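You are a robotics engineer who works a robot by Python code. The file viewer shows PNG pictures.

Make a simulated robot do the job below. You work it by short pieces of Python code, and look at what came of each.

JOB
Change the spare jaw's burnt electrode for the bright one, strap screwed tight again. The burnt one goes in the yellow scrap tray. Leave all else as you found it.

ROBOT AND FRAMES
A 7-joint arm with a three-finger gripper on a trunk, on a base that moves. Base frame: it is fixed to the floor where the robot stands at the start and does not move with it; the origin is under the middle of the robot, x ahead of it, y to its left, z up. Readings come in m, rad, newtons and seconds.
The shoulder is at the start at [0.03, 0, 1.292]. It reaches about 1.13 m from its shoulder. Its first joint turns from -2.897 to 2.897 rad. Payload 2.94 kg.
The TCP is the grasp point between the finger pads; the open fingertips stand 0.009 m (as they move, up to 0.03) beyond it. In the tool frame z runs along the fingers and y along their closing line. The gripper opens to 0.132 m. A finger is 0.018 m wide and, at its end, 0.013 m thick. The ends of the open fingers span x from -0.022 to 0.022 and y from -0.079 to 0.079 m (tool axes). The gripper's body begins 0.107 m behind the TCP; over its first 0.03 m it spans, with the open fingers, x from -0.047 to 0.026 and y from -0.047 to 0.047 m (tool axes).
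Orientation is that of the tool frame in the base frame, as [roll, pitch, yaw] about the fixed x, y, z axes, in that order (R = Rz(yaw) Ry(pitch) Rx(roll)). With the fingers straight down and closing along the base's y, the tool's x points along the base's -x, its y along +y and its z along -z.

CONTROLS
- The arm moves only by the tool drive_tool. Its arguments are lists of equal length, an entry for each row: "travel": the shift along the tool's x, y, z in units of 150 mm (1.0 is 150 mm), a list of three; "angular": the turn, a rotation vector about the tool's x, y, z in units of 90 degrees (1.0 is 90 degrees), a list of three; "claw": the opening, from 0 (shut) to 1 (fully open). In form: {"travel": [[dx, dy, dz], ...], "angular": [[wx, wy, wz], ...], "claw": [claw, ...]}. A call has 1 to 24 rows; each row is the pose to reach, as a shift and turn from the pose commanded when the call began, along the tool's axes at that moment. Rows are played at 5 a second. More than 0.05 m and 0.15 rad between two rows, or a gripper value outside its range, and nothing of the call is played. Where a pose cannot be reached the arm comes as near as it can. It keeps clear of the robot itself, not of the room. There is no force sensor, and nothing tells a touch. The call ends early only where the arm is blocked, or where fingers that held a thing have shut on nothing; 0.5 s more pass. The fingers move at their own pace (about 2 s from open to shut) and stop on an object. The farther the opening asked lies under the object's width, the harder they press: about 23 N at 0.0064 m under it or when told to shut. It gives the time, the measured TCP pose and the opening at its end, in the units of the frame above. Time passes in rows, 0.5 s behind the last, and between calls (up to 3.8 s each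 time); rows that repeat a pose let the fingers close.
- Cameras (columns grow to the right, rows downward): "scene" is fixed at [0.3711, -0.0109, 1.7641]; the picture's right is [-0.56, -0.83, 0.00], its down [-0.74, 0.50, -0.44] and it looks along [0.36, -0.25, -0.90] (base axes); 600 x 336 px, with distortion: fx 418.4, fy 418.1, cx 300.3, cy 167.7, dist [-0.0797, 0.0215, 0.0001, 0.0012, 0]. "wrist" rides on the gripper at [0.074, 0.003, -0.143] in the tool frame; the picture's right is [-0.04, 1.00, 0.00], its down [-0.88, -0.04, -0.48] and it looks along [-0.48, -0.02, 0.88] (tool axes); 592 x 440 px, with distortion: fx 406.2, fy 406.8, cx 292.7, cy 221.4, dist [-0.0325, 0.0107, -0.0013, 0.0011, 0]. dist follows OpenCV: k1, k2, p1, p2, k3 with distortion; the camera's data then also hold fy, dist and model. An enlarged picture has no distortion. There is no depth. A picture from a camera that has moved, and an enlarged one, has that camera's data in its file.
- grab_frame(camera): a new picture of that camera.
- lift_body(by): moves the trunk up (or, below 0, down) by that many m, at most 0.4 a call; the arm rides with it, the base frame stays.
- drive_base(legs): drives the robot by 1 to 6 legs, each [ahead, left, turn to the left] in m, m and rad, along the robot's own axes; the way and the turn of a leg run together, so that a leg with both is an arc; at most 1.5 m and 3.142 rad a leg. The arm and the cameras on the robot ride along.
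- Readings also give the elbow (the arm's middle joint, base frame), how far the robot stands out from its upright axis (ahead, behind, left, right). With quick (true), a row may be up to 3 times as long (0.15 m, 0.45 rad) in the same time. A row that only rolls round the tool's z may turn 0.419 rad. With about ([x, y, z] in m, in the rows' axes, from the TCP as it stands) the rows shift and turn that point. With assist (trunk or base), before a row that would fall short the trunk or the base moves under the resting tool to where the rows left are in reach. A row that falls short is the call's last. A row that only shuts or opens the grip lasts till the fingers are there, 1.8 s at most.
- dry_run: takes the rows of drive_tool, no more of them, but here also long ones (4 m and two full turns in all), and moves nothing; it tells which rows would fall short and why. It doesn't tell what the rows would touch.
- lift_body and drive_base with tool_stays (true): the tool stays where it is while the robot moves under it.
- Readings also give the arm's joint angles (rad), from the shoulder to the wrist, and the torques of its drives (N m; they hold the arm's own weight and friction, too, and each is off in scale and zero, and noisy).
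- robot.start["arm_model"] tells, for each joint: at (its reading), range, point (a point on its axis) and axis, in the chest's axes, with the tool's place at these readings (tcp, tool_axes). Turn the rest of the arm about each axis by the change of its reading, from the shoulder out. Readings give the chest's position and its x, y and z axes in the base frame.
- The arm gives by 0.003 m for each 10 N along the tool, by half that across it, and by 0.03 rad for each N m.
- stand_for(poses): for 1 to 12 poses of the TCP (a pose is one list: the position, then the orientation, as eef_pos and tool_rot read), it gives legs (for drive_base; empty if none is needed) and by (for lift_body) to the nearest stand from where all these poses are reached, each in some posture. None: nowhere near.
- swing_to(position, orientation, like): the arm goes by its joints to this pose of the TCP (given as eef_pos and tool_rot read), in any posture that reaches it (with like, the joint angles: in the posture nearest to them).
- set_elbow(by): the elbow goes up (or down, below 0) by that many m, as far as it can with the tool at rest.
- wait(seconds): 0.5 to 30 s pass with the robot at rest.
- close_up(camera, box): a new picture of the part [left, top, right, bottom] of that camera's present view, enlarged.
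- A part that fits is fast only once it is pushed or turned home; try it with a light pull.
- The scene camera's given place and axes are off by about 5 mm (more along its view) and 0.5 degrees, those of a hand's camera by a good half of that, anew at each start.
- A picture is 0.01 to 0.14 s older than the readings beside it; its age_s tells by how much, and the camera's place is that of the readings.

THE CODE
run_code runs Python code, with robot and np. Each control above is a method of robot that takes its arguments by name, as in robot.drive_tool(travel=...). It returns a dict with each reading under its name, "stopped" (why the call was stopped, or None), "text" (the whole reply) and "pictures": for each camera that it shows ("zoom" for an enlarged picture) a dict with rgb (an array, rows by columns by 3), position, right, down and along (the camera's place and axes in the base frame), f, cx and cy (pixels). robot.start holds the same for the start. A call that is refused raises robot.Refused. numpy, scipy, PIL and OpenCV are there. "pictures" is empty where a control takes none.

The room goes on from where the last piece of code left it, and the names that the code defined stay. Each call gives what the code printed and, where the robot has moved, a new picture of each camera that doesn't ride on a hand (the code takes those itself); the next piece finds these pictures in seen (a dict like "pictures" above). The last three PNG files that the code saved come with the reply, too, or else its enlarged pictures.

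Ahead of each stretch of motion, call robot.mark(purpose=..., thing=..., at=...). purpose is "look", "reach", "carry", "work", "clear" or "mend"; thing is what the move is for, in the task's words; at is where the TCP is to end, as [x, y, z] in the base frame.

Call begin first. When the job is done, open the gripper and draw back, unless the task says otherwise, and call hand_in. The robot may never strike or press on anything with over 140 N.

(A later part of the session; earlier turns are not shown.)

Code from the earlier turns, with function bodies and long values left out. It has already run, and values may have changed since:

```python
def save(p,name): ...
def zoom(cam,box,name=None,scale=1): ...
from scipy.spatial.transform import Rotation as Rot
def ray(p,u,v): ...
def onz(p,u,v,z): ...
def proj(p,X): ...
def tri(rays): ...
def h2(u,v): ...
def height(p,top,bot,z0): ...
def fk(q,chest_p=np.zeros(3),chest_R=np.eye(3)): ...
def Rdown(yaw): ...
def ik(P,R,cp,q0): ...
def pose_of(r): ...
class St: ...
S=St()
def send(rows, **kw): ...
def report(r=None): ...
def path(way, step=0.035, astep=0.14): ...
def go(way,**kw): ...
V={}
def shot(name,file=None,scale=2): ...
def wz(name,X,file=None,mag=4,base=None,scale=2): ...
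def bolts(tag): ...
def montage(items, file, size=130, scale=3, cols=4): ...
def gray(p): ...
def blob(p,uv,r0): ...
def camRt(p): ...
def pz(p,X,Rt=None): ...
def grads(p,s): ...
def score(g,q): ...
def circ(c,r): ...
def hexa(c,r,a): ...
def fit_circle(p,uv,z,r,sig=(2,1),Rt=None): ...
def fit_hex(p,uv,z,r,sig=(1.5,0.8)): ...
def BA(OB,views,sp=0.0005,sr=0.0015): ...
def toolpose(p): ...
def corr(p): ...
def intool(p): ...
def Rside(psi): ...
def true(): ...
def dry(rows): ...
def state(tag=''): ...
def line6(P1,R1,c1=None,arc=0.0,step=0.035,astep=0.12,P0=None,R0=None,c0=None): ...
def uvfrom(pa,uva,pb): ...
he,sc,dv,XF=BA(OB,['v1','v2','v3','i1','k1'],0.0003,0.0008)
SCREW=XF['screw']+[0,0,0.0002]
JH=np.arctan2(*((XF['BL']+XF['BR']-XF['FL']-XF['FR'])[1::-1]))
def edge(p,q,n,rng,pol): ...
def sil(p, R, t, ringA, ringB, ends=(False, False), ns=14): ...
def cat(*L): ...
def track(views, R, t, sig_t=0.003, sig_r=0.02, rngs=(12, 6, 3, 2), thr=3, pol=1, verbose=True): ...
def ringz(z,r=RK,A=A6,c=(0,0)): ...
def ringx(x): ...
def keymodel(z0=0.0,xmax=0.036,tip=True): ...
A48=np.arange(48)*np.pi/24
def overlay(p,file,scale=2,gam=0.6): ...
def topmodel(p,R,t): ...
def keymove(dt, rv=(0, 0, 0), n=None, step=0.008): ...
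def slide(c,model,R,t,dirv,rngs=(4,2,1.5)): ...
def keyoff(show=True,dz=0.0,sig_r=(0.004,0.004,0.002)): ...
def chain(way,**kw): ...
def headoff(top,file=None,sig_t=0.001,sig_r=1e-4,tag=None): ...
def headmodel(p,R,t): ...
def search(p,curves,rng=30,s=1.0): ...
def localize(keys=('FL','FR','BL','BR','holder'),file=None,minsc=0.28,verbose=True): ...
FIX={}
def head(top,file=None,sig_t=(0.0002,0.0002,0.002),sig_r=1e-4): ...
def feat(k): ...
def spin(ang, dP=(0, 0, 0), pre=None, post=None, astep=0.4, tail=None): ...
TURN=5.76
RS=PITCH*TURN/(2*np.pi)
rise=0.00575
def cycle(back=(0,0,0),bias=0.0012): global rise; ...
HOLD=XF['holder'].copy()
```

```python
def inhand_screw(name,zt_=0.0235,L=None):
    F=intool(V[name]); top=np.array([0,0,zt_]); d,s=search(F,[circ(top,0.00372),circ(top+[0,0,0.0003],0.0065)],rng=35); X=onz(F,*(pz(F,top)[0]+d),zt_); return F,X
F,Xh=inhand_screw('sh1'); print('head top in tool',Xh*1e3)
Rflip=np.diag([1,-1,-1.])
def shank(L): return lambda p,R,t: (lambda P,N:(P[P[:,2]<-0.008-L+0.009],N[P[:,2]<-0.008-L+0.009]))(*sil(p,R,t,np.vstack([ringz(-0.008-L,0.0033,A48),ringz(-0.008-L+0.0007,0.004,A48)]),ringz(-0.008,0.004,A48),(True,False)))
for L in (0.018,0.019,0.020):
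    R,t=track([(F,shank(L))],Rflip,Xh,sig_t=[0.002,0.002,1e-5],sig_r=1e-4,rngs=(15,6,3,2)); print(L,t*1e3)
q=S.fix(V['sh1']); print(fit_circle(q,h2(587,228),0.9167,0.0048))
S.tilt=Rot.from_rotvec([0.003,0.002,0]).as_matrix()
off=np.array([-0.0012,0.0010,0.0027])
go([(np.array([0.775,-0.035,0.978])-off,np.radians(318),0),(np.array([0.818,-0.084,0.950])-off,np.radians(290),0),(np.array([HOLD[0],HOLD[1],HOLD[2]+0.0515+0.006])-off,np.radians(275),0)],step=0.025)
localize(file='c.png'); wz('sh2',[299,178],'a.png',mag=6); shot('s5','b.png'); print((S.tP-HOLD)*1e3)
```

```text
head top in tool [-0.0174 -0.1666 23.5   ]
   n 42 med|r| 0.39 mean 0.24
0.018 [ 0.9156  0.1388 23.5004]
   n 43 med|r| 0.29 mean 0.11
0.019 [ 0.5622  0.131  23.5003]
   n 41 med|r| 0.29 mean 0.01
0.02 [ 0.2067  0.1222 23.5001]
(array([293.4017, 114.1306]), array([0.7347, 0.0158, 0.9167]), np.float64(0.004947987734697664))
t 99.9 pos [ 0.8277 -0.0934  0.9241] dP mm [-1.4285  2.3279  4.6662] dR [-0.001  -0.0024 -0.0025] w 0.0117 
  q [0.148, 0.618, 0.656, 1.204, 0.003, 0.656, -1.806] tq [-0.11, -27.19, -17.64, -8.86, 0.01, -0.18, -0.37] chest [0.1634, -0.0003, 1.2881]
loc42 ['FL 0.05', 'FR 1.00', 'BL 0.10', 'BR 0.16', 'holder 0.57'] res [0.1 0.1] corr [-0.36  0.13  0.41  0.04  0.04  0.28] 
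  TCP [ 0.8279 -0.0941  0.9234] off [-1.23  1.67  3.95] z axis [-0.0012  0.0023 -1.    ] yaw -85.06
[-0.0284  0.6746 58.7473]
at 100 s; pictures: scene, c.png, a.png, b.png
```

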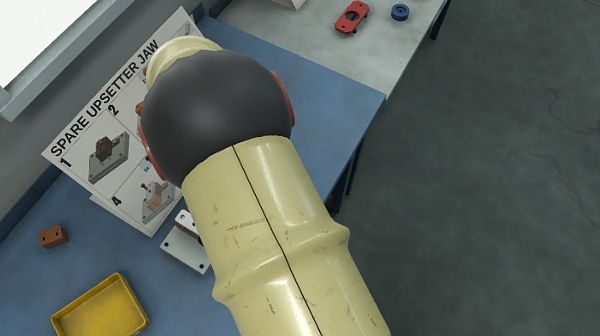

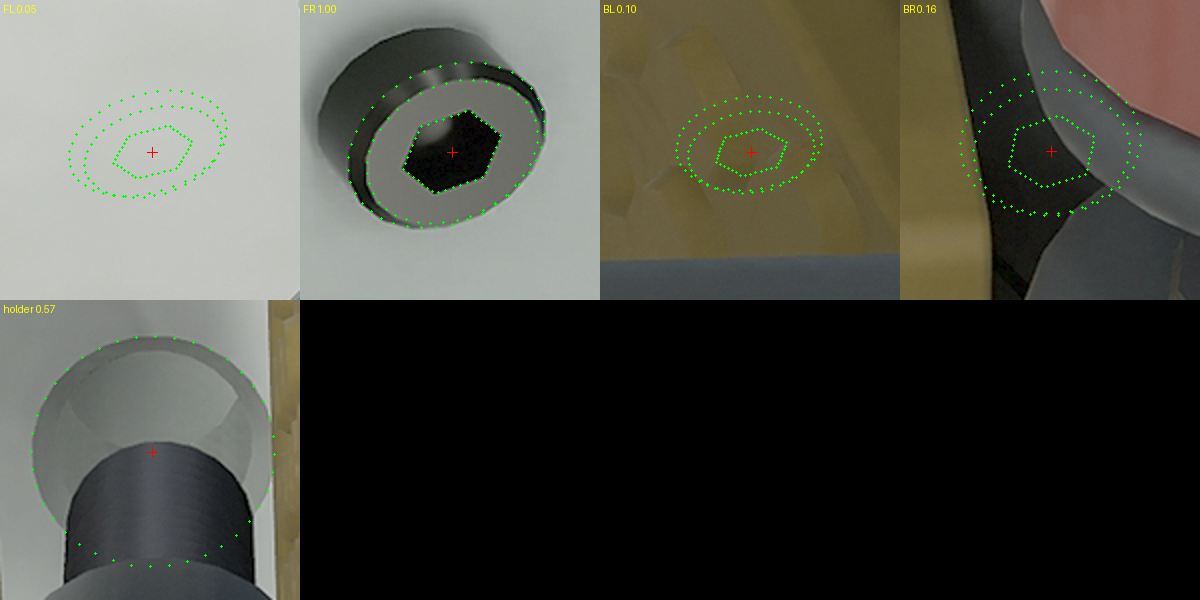

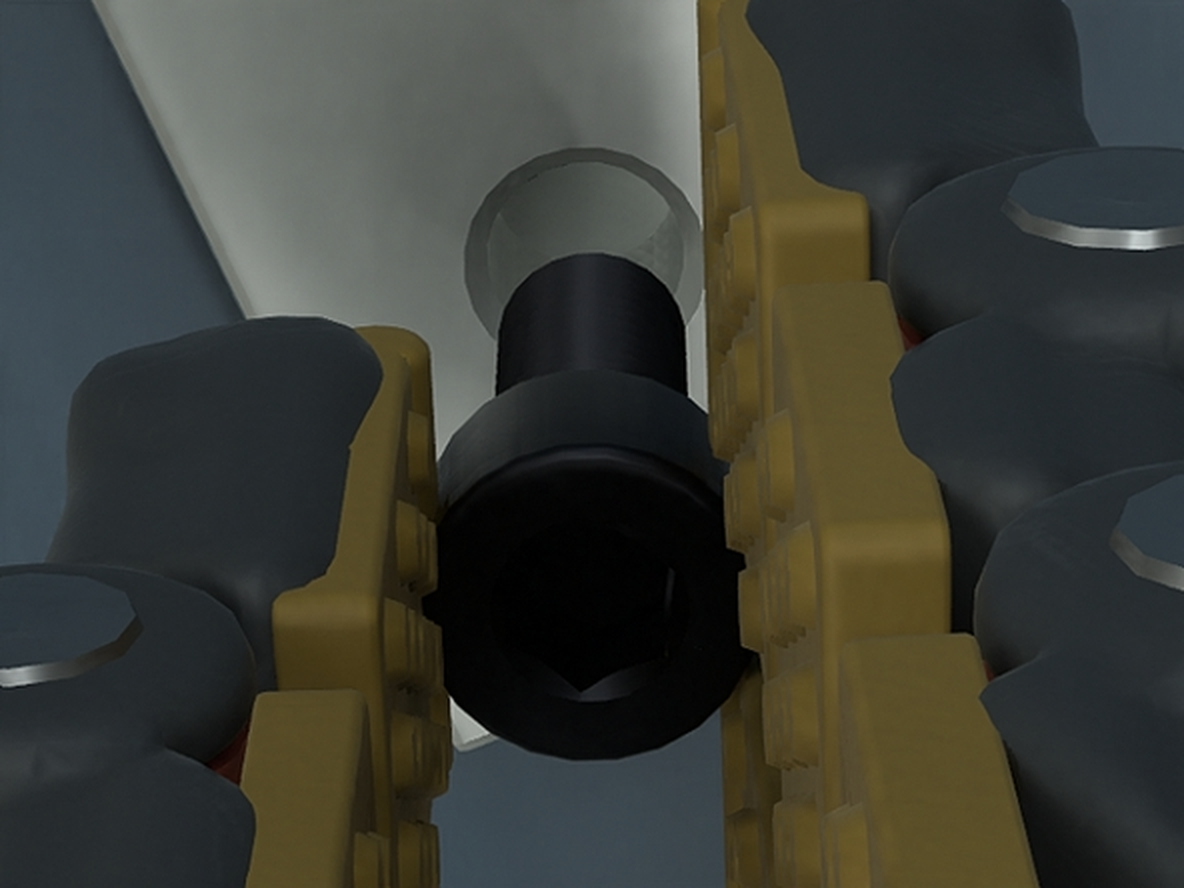

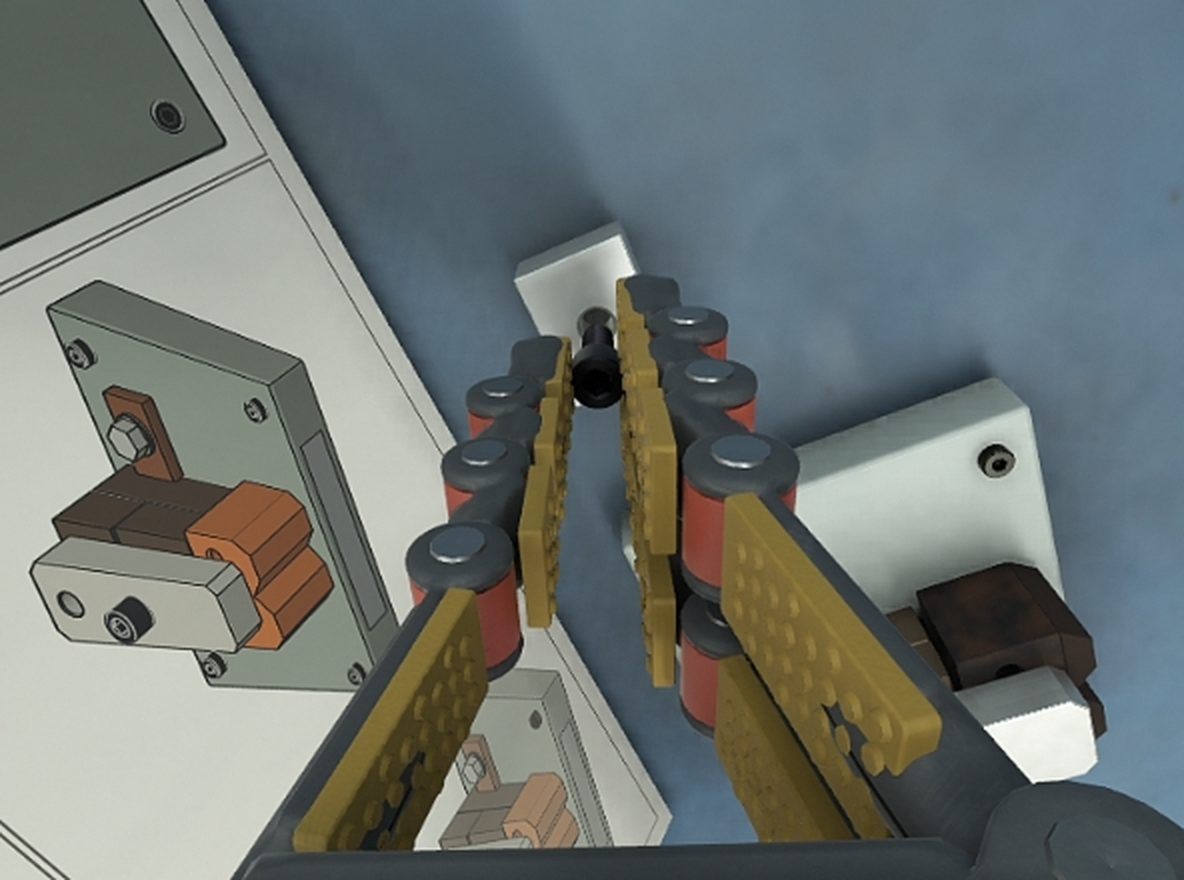

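```python
q=FIX['loc11'](V['loc11holder']); g=grads(q,1.0)
res=[(score(g,pz(q,circ(HOLD-[0,0,dd],r))),round(dd*1e3,2),round(r*1e3,2)) for dd in np.arange(0.0005,0.003,0.0001) for r in np.arange(0.004,0.0048,0.00005)]; print(sorted(res)[-2:]); rh=sorted(res)[-1][2]/1e3
res=[(score(g,pz(q,circ(HOLD-[0,0,dd],rh)[70:110])),round(dd*1e3,2)) for dd in np.arange(0.006,0.017,0.0002)]; print(sorted(res)[-4:])
go([(S.P+[0.00015,-0.00055,-0.005],None,0,0.005),(S.P+[0.00015,-0.00055,-0.0125],None,0,0.003)])
localize(keys=('FR','holder')); wz('sh3',[299,178],'a.png',mag=6); print((S.tP-HOLD)*1e3)
```

```text
[(np.float64(0.5396402285954317), np.float64(1.6), np.float64(4.65)), (np.float64(0.5431272202305567), np.float64(1.6), np.float64(4.6))]
[(np.float64(0.18164508927028641), np.float64(16.8)), (np.float64(0.24720541634925525), np.float64(12.8)), (np.float64(0.28150657726481154), np.float64(12.4)), (np.float64(0.32461759297365583), np.float64(12.6))]
t 101.3 pos [ 0.8283 -0.0933  0.9096] dP mm [-0.9785  2.9779  2.6662] dR [-0.001  -0.0024 -0.0025] w 0.0117 
  q [0.148, 0.644, 0.66, 1.192, 0.003, 0.642, -1.808] tq [0.3, -28.1, -17.2, -8.31, 0.06, -0.33, -0.3] chest [0.1637, -0.0003, 1.2881]
loc43 ['FR 1.02', 'holder 0.42'] res [0.2 0.2] corr [ 0.2   0.4   1.36  0.11 -0.05  0.96] 
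  TCP [ 0.8283 -0.0945  0.9094] off [-0.93  1.77  2.49] z axis [-0.0012  0.0022 -1.    ] yaw -85.01
[ 0.4203  0.2168 44.7873]
at 101 s; pictures: scene, a.png
```

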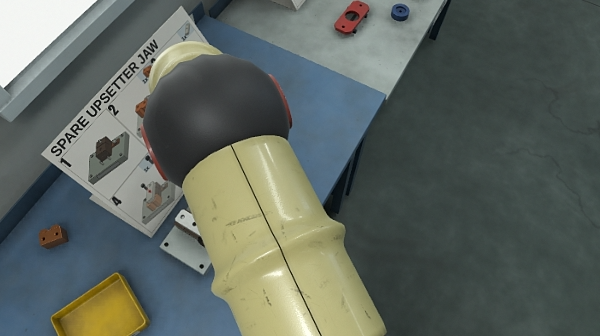

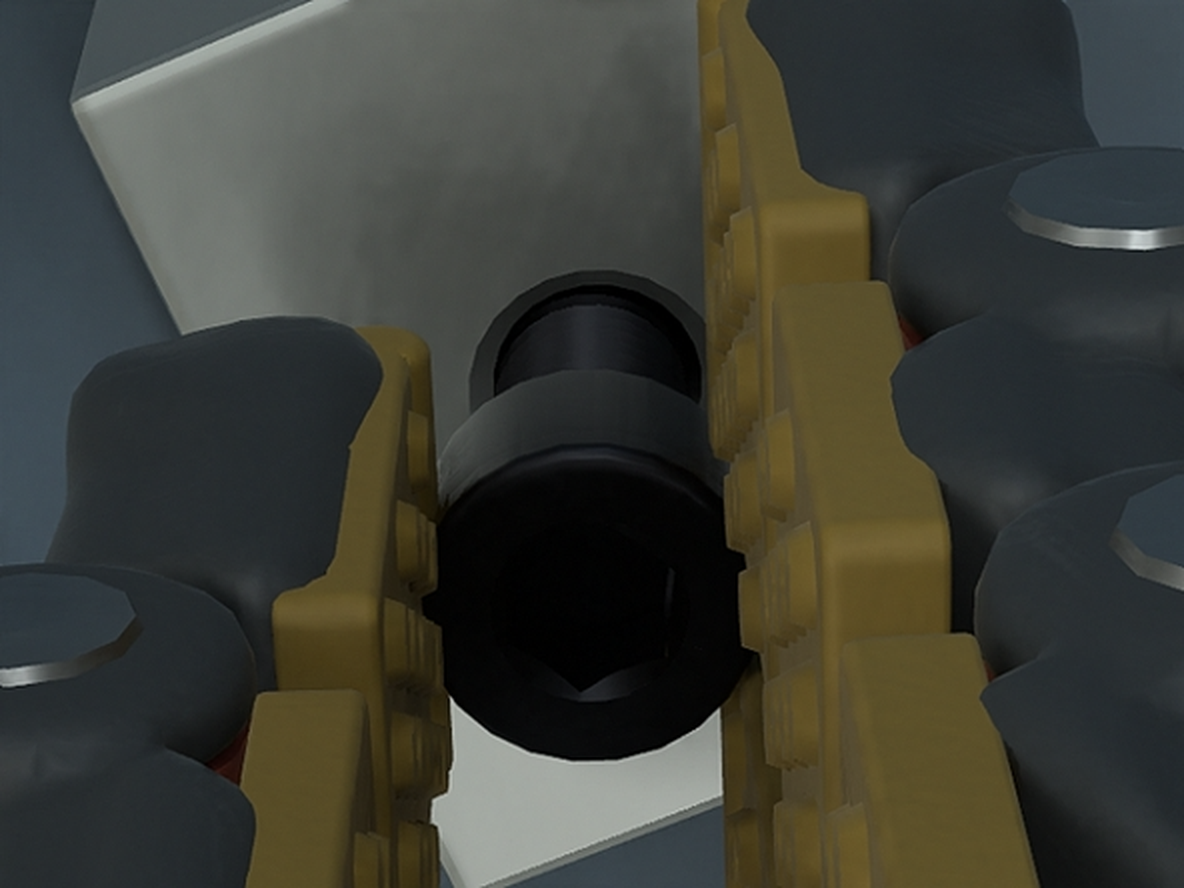

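```python
go([(S.P+[-0.0002,0,-0.0052],None,0,0.003)])
HOLDCMD=(S.P.copy(),S.R.copy())
robot.mark(purpose='clear',thing='strap screw',at=(S.P+[0,0,0.03]).tolist())
go([(S.P,None,0.16),(S.P+[0,0,0.028],None,0.2,0.015)])
wz('sh4',[299,160],'c.png',mag=5)
ju=np.array([np.cos(JH),np.sin(JH),0]); jv=np.array([-np.sin(JH),np.cos(JH),0]); RJ=np.array([ju,jv,[0,0,1]]).T
J0=np.array([SCREW[0],SCREW[1],0])
def J(u,v,z): return J0+u*ju+v*jv+[0,0,z]
def toJ(X): return RJ.T@(np.array(X)-J0)
YJ=JH+np.pi; off=np.array([-0.0010,0.0012,0.0027])
robot.mark(purpose='reach',thing='strap',at=J(0,0,0.9372).tolist())
go([(np.array([0.795,-0.055,0.965])-off,np.radians(255),0.3),(J(0,-0.012,0.968)-off,YJ+0.14,0.35),(J(0,0,0.958)-off,YJ,0.35)],step=0.025)
localize(); shot('p1','a.png'); wz('p1z',[298,165],'b.png',mag=2); print(toJ(S.tP)); FIX['p1']=S.fix
```

```text
t 101.9 pos [ 0.8281 -0.0949  0.906 ] dP mm [-0.9785  1.3779  4.2662] dR [-0.0011 -0.0002 -0.0025] w 0.0117 
  q [0.148, 0.651, 0.66, 1.187, 0.003, 0.641, -1.808] tq [0.98, -26.02, -16.19, -8.21, 0.12, -0.6, -0.37] chest [0.1632, -0.0003, 1.2882]
t 104.0 pos [ 0.8285 -0.0942  0.9314] dP mm [-0.5785  2.0779  1.6662] dR [-0.0011 -0.0002 -0.0025] w 0.0264 
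  q [0.147, 0.599, 0.672, 1.192, 0.003, 0.674, -1.806] tq [0.67, -27.7, -17.29, -8.49, 0.15, -0.33, -0.34] chest [0.1636, -0.0003, 1.2881]
t 106.6 pos [0.7355 0.0178 0.9576] dP mm [-0.3624  3.1011  2.3   ] dR [-0.0098 -0.0053  0.0032] w 0.0455 
  q [-0.033, 0.335, 0.782, 1.478, -0.007, 0.539, -0.41] tq [0.56, -22.98, -16.1, -7.48, 0.21, -0.15, -0.34] chest [0.1635, 0.0004, 1.2908]
loc44 ['FL 0.91', 'FR 0.72', 'BL 0.15', 'BR 0.19', 'holder 0.83'] res [0.2 0.6 0.3] corr [ 1.19 -0.69  1.15  0.14  0.61  0.63] 
  TCP [0.736  0.0185 0.9579] off [0.16 3.77 2.56] z axis [ 0.0018 -0.0049 -1.    ] yaw -154.26
[0.0022 0.0018 0.9579]
at 107 s; pictures: scene, c.png, a.png, b.png
```

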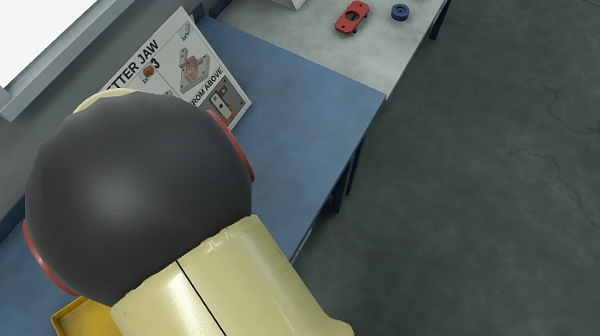

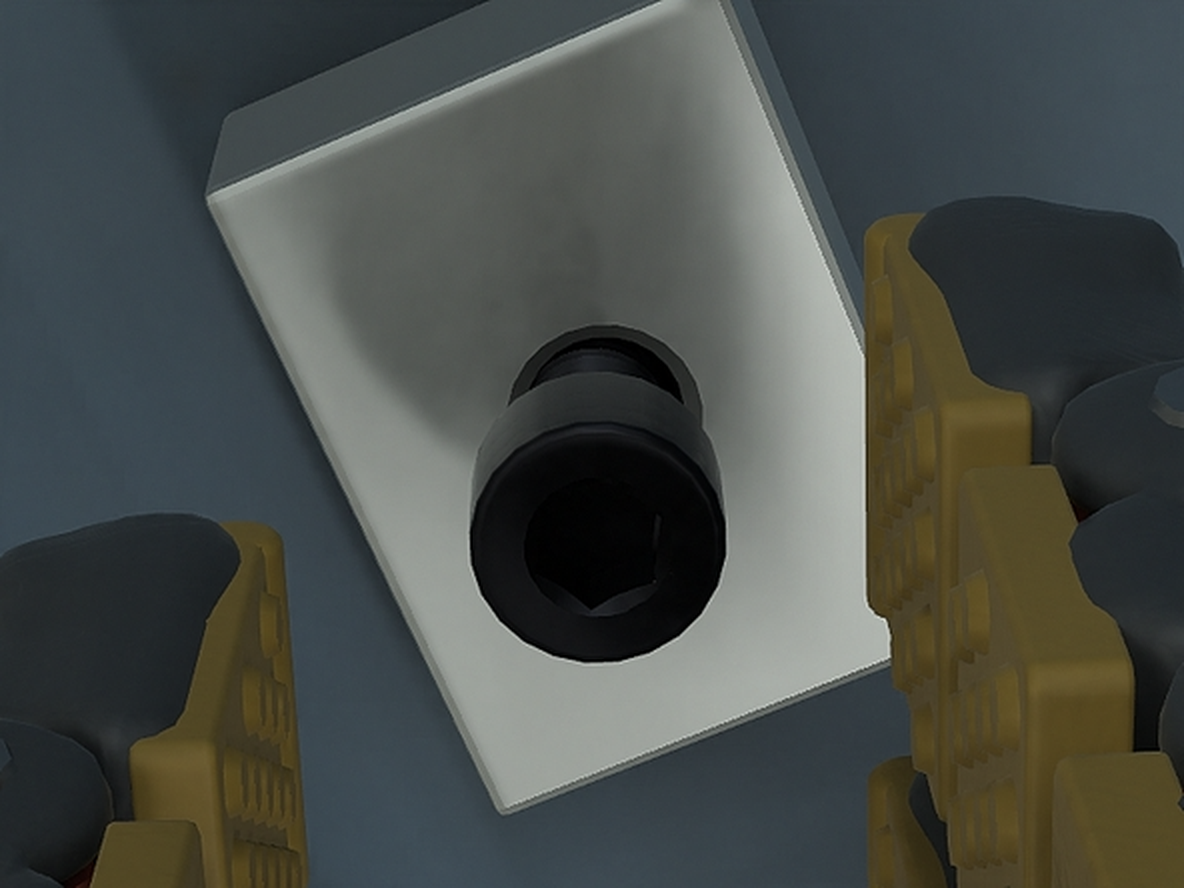

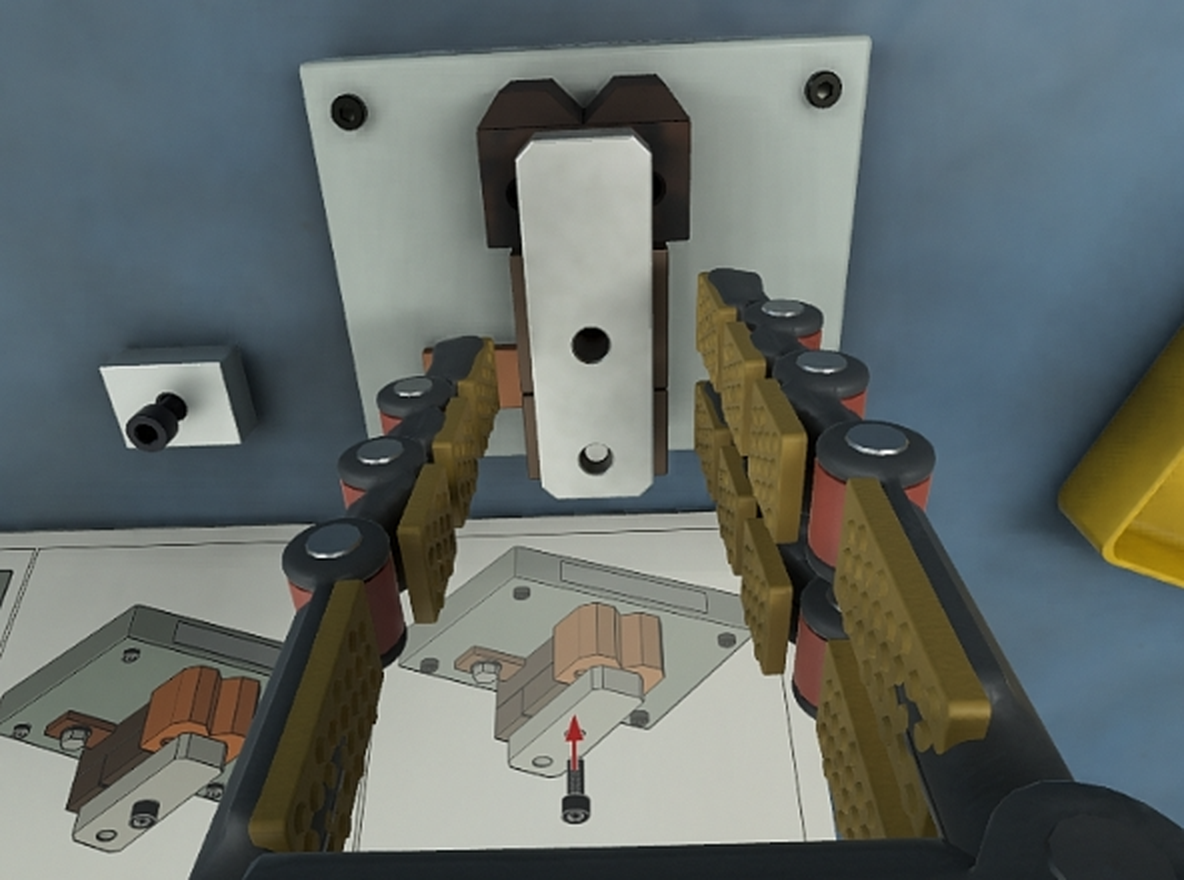

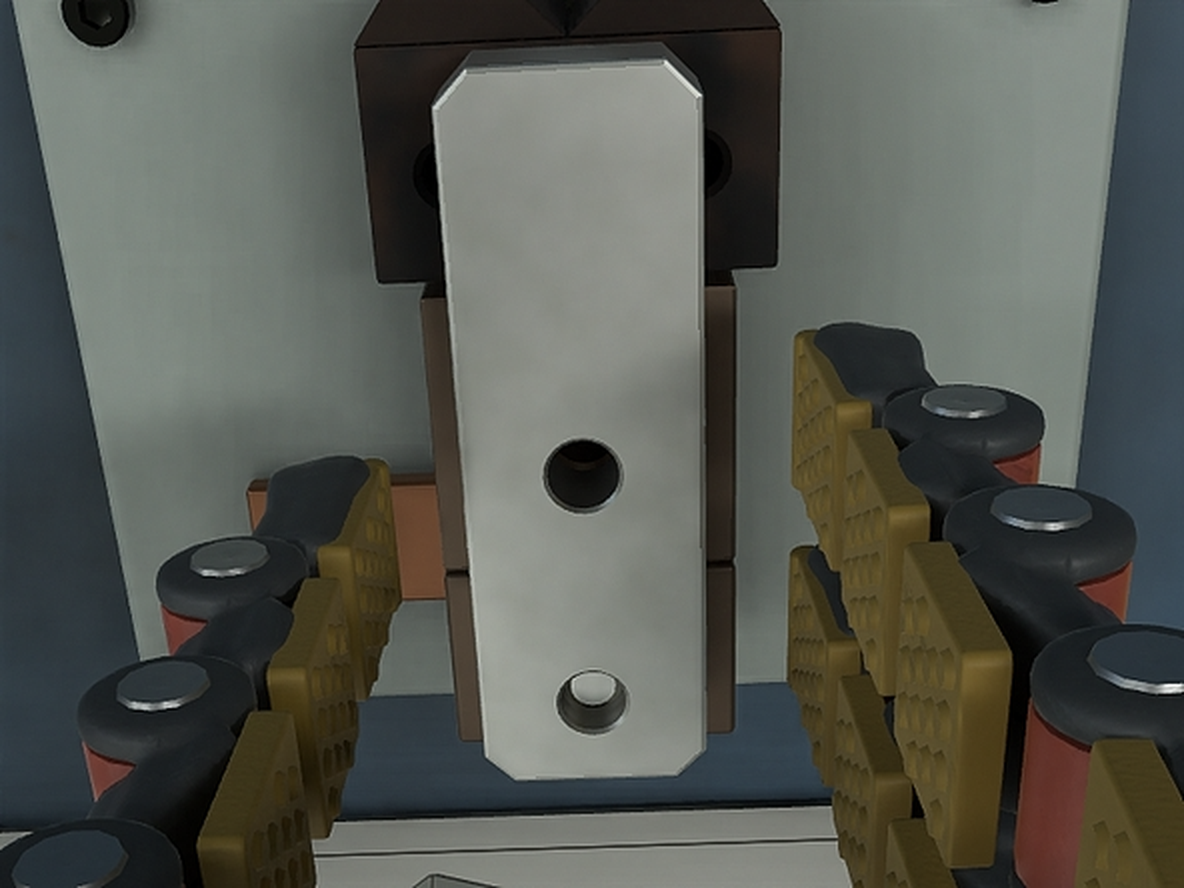

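```python
q=S.fix(V['p1z'])
for nm,uv,z in [('strap f',(466,70),0.9165),('strap f',(666,62),0.9165),('s',(432,109),0.9165),('s',(703,96),0.9165),('s',(484,756),0.9165),('s',(706,749),0.9165),('b',(514,780),0.9165),('hole',(583,476),0.9167),('pinhole',(593,703),0.9167),('pin',(593,686),0.9117),('el',(355,48),0.9047),('el',(782,28),0.9047),('el',(377,283),0.9047),('el',(777,266),0.9047)]:
    print(nm,(toJ(onz(q,*h2(*uv),z))*1e3).round(1))
wz('p1e',[292,70],mag=4)
S.tilt=Rot.from_rotvec([0.004,0.002,0]).as_matrix()
go([(J(0,0,0.9375)-np.array([-0.0005,0.0026,0.0028]),YJ,0.33,0.011)])
localize(); print(toJ(S.tP))
go([(S.P,None,0.0)])
localize(); print(toJ(S.tP)); shot('p2','a.png'); wz('p2z',[298,175],'b.png',mag=2); FIX['p2']=S.fix; STRAPPICK=(S.P.copy(),S.R.copy(),S.tP.copy(),S.tR.copy())
```

```text
strap f [-47.8 -10.8 916.5]
strap f [-47.7  11.  916.5]
s [-43.9 -14.8 916.5]
s [-44.   15.  916.5]
s [ 39.6 -14.9 916.5]
s [ 39.6  15.  916.5]
b [ 43.5 -11.1 916.5]
hole [ -0.2   0.1 916.7]
pinhole [ 31.8   0.1 916.7]
pin [ 32.    0.1 911.7]
el [-49.2 -24.3 904.7]
el [-49.2  24.8 904.7]
el [-21.9 -24.5 904.7]
el [-22.   24.7 904.7]
t 107.6 pos [0.7338 0.0167 0.9383] dP mm [-1.5624  3.4011  3.6   ] dR [-0.0023 -0.0045  0.0011] w 0.0428 
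  q [-0.028, 0.368, 0.796, 1.464, 0.005, 0.506, -0.424] tq [0.33, -22.53, -16.0, -7.67, 0.15, -0.2, -0.36] chest [0.1632, 0.0006, 1.2908]
loc45 ['FL 0.87', 'FR 0.73', 'BL 0.17', 'BR 0.14', 'holder 0.88'] res [0.2 0.5 0.4] corr [0.46 0.85 0.96 0.54 0.76 1.31] 
  TCP [0.7345 0.0169 0.9376] off [-0.84  3.59  2.9 ] z axis [ 0.0025  0.0013 -1.    ] yaw -154.26
[0.0001 0.001  0.9376]
t 108.6 pos [0.7341 0.0157 0.9379] dP mm [-1.2624  2.4011  3.2   ] dR [-0.005  -0.0036  0.0031] w 0.0303 
  q [-0.028, 0.37, 0.794, 1.463, 0.0, 0.51, -0.422] tq [1.03, -22.29, -15.99, -7.78, -0.14, -0.22, -0.36] chest [0.1608, 0.0013, 1.2886]
loc46 ['FL 0.83', 'FR 0.72', 'BL 0.20', 'BR 0.28', 'holder 0.89'] res [0.1 0.5 0.5 0.3] corr [-0.3   0.25 -0.21  0.27  1.05  0.04] 
  TCP [0.735  0.0162 0.9376] off [-0.41  2.89  2.91] z axis [ 0.0012 -0.0008 -1.    ] yaw -154.20
[0.0002 0.0002 0.9376]
at 109 s; pictures: scene, a.png, b.png
```

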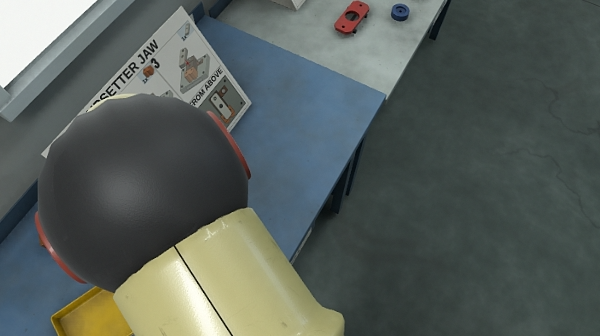

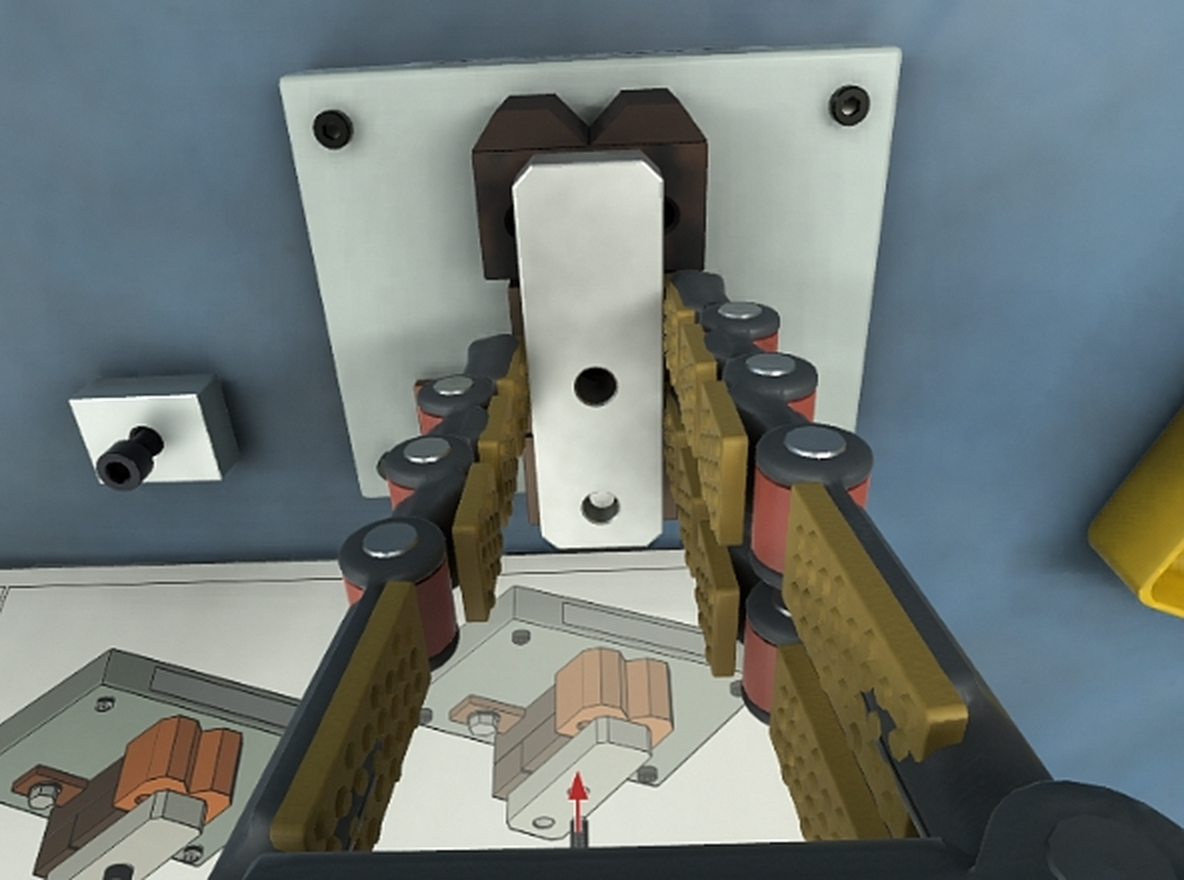

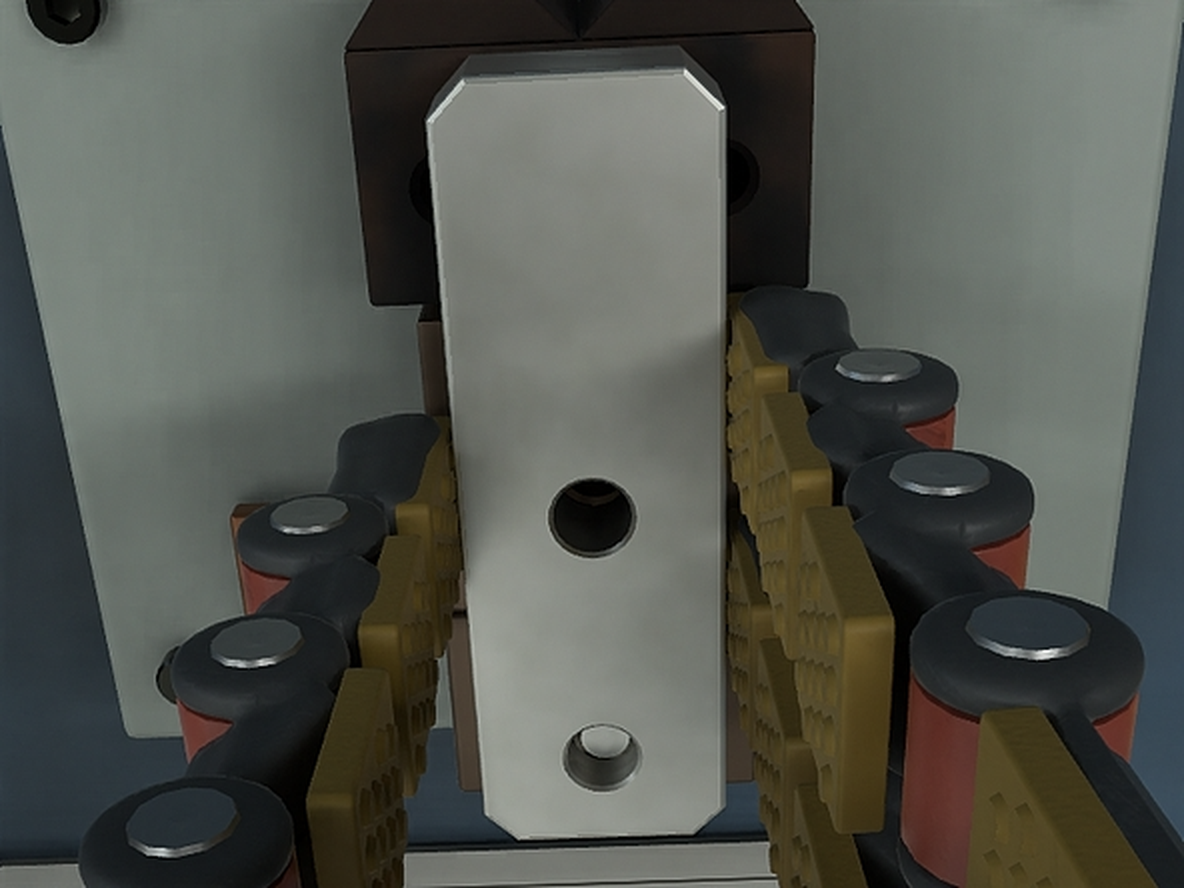

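```python
SPOT=J(-0.06,0.128,0.8817)
robot.mark(purpose='carry',thing='strap',at=SPOT.tolist())
go([(S.P+[0,0,0.006],None,0,0.006),(S.P+[0,0,0.022],None,0,0.008)])
localize(keys=('FL','FR','holder')); wz('p3z',[298,175],'b.png',mag=2); FIX['p3']=S.fix
off=np.array([-0.0005,0.003,0.0028])
go([(J(-0.02,0.05,0.96)-off,None,0),(J(-0.052,0.112,0.94)-off,None,0),(SPOT+[0,0,0.025]-off,None,0),(SPOT+[0,0,0.007]-off,None,0,0.018),(SPOT-off,None,0,0.004)],step=0.025)
state(); shot('p4','a.png')
```

```text
t 109.7 pos [0.7333 0.0157 0.9592] dP mm [-2.0624  2.4011  2.5   ] dR [-0.0054 -0.0027  0.0012] w 0.0303 
  q [-0.028, 0.333, 0.78, 1.482, 0.0, 0.541, -0.421] tq [-0.17, -23.98, -16.87, -7.93, 0.03, -0.19, -0.27] chest [0.163, 0.0008, 1.2887]
loc47 ['FL 0.94', 'FR 0.75', 'holder 0.81'] res [0.2 0.2 0.2] corr [-0.66 -0.23  1.15 -0.07  0.42 -0.35] 
  TCP [0.7354 0.0158 0.9597] off [0.05 2.49 2.96] z axis [ 0.0005  0.0016 -1.    ] yaw -154.24
t 112.3 pos [0.6257 0.1048 0.8843] dP mm [-0.1885  2.4615  5.4   ] dR [-0.0054 -0.0027  0.0012] w 0.0303 
  q [-0.232, 0.298, 0.932, 1.627, -0.002, 0.281, -0.215] tq [-0.94, -18.82, -12.72, -5.06, 0.12, -0.11, -0.22] chest [0.161, 0.0022, 1.2889]
 true [0.6261 0.104  0.8831] true-cmd mm [0.19 1.63 4.24] rot vs cmd [-4. -4.  1.] z axis [ 0.002 -0.    -1.   ] x heading -154.31
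at 112 s; pictures: scene, b.png, a.png
```

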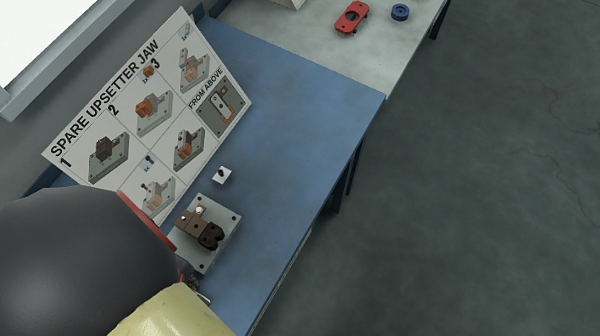

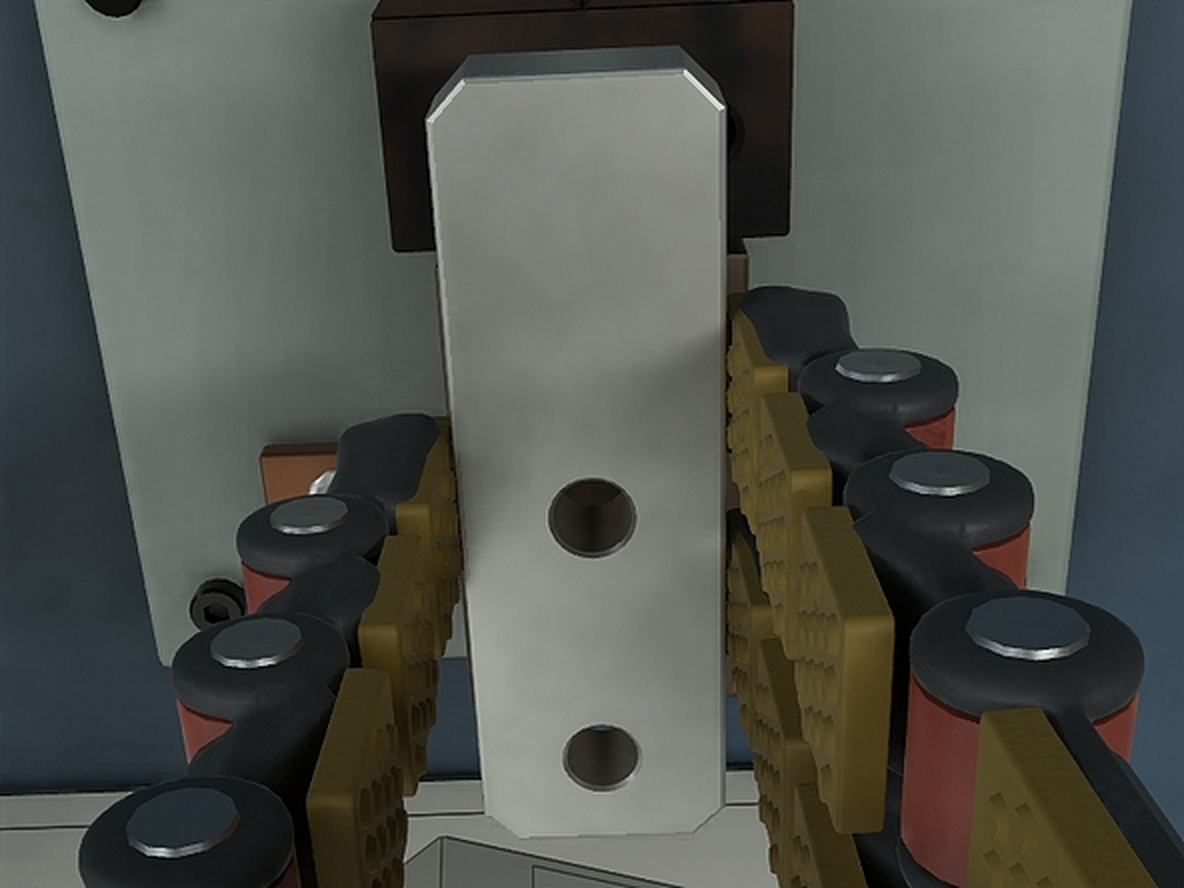

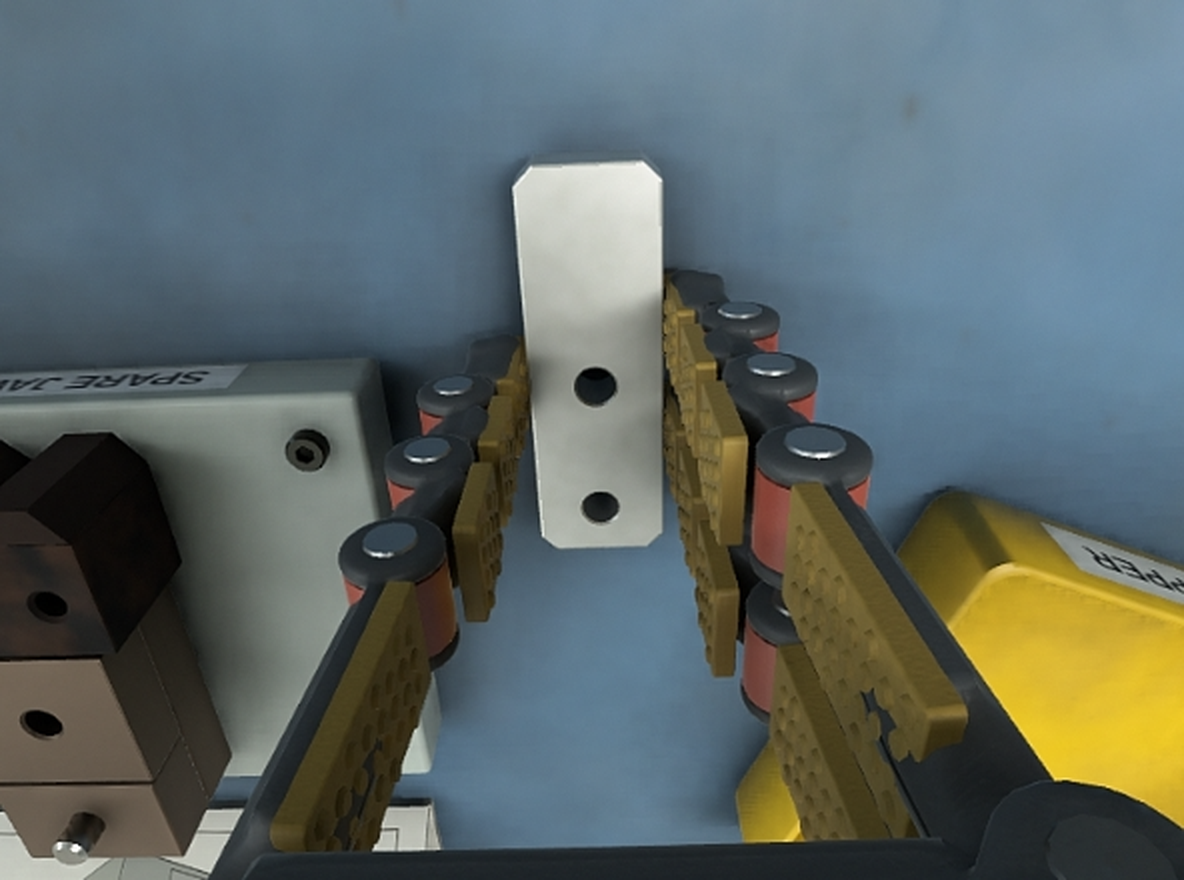

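```python
robot.mark(purpose='clear',thing='strap',at=(SPOT+[0,0,0.04]).tolist())
STRAPCMD=S.P+[0,0,-0.0008]
go([(STRAPCMD,None,0),(STRAPCMD,None,0.33),(STRAPCMD+[0,0,0.04],None,0.38,0.02)])
shot('p5')
robot.mark(purpose='reach',thing='burnt electrode',at=J(-0.0356,0,0.9167).tolist())
off=np.array([-0.0008,0.0012,0.0028])
go([(J(-0.053,0.095,0.952)-off,None,0.45),(J(-0.04,0.02,0.958)-off,None,0.5),(J(-0.0356,0,0.946)-off,None,0.5)],step=0.028)
localize(); shot('e1','a.png'); wz('e1z',[298,185],'b.png',mag=2); print(toJ(S.tP)); FIX['e1']=S.fix
wz('e1p',J(0.018,0,0.906),'c.png',mag=4)
```

```text
t 114.2 pos [0.6261 0.104  0.9196] dP mm [0.2115 1.6615 1.5   ] dR [-0.0045 -0.      0.0012] w 0.0497 
  q [-0.232, 0.225, 0.902, 1.676, 0.002, 0.335, -0.218] tq [-0.11, -19.59, -13.63, -5.63, 0.07, -0.32, -0.27] chest [0.1627, 0.0023, 1.2884]
t 116.1 pos [0.7016 0.001  0.9464] dP mm [-1.967   1.7038  3.2   ] dR [-0.0028 -0.0059  0.0031] w 0.0666 
  q [-0.002, 0.293, 0.817, 1.557, 0.003, 0.466, -0.454] tq [-0.23, -20.91, -15.21, -7.26, 0.05, -0.27, -0.28] chest [0.1613, 0.0004, 1.2887]
loc48 ['FL 0.73', 'FR 0.76', 'BL 0.18', 'BR 0.86', 'holder 0.94'] res [0.4 0.5 0.5 0.6] corr [-0.75  0.01 -0.15  0.95  1.7  -0.54] 
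  TCP [0.7019 0.0022 0.9461] off [-1.65  2.95  2.86] z axis [ 0.0039  0.0017 -1.    ] yaw -154.12
[-0.0356  0.0019  0.9461]
at 116 s; pictures: scene, a.png, b.png, c.png
```

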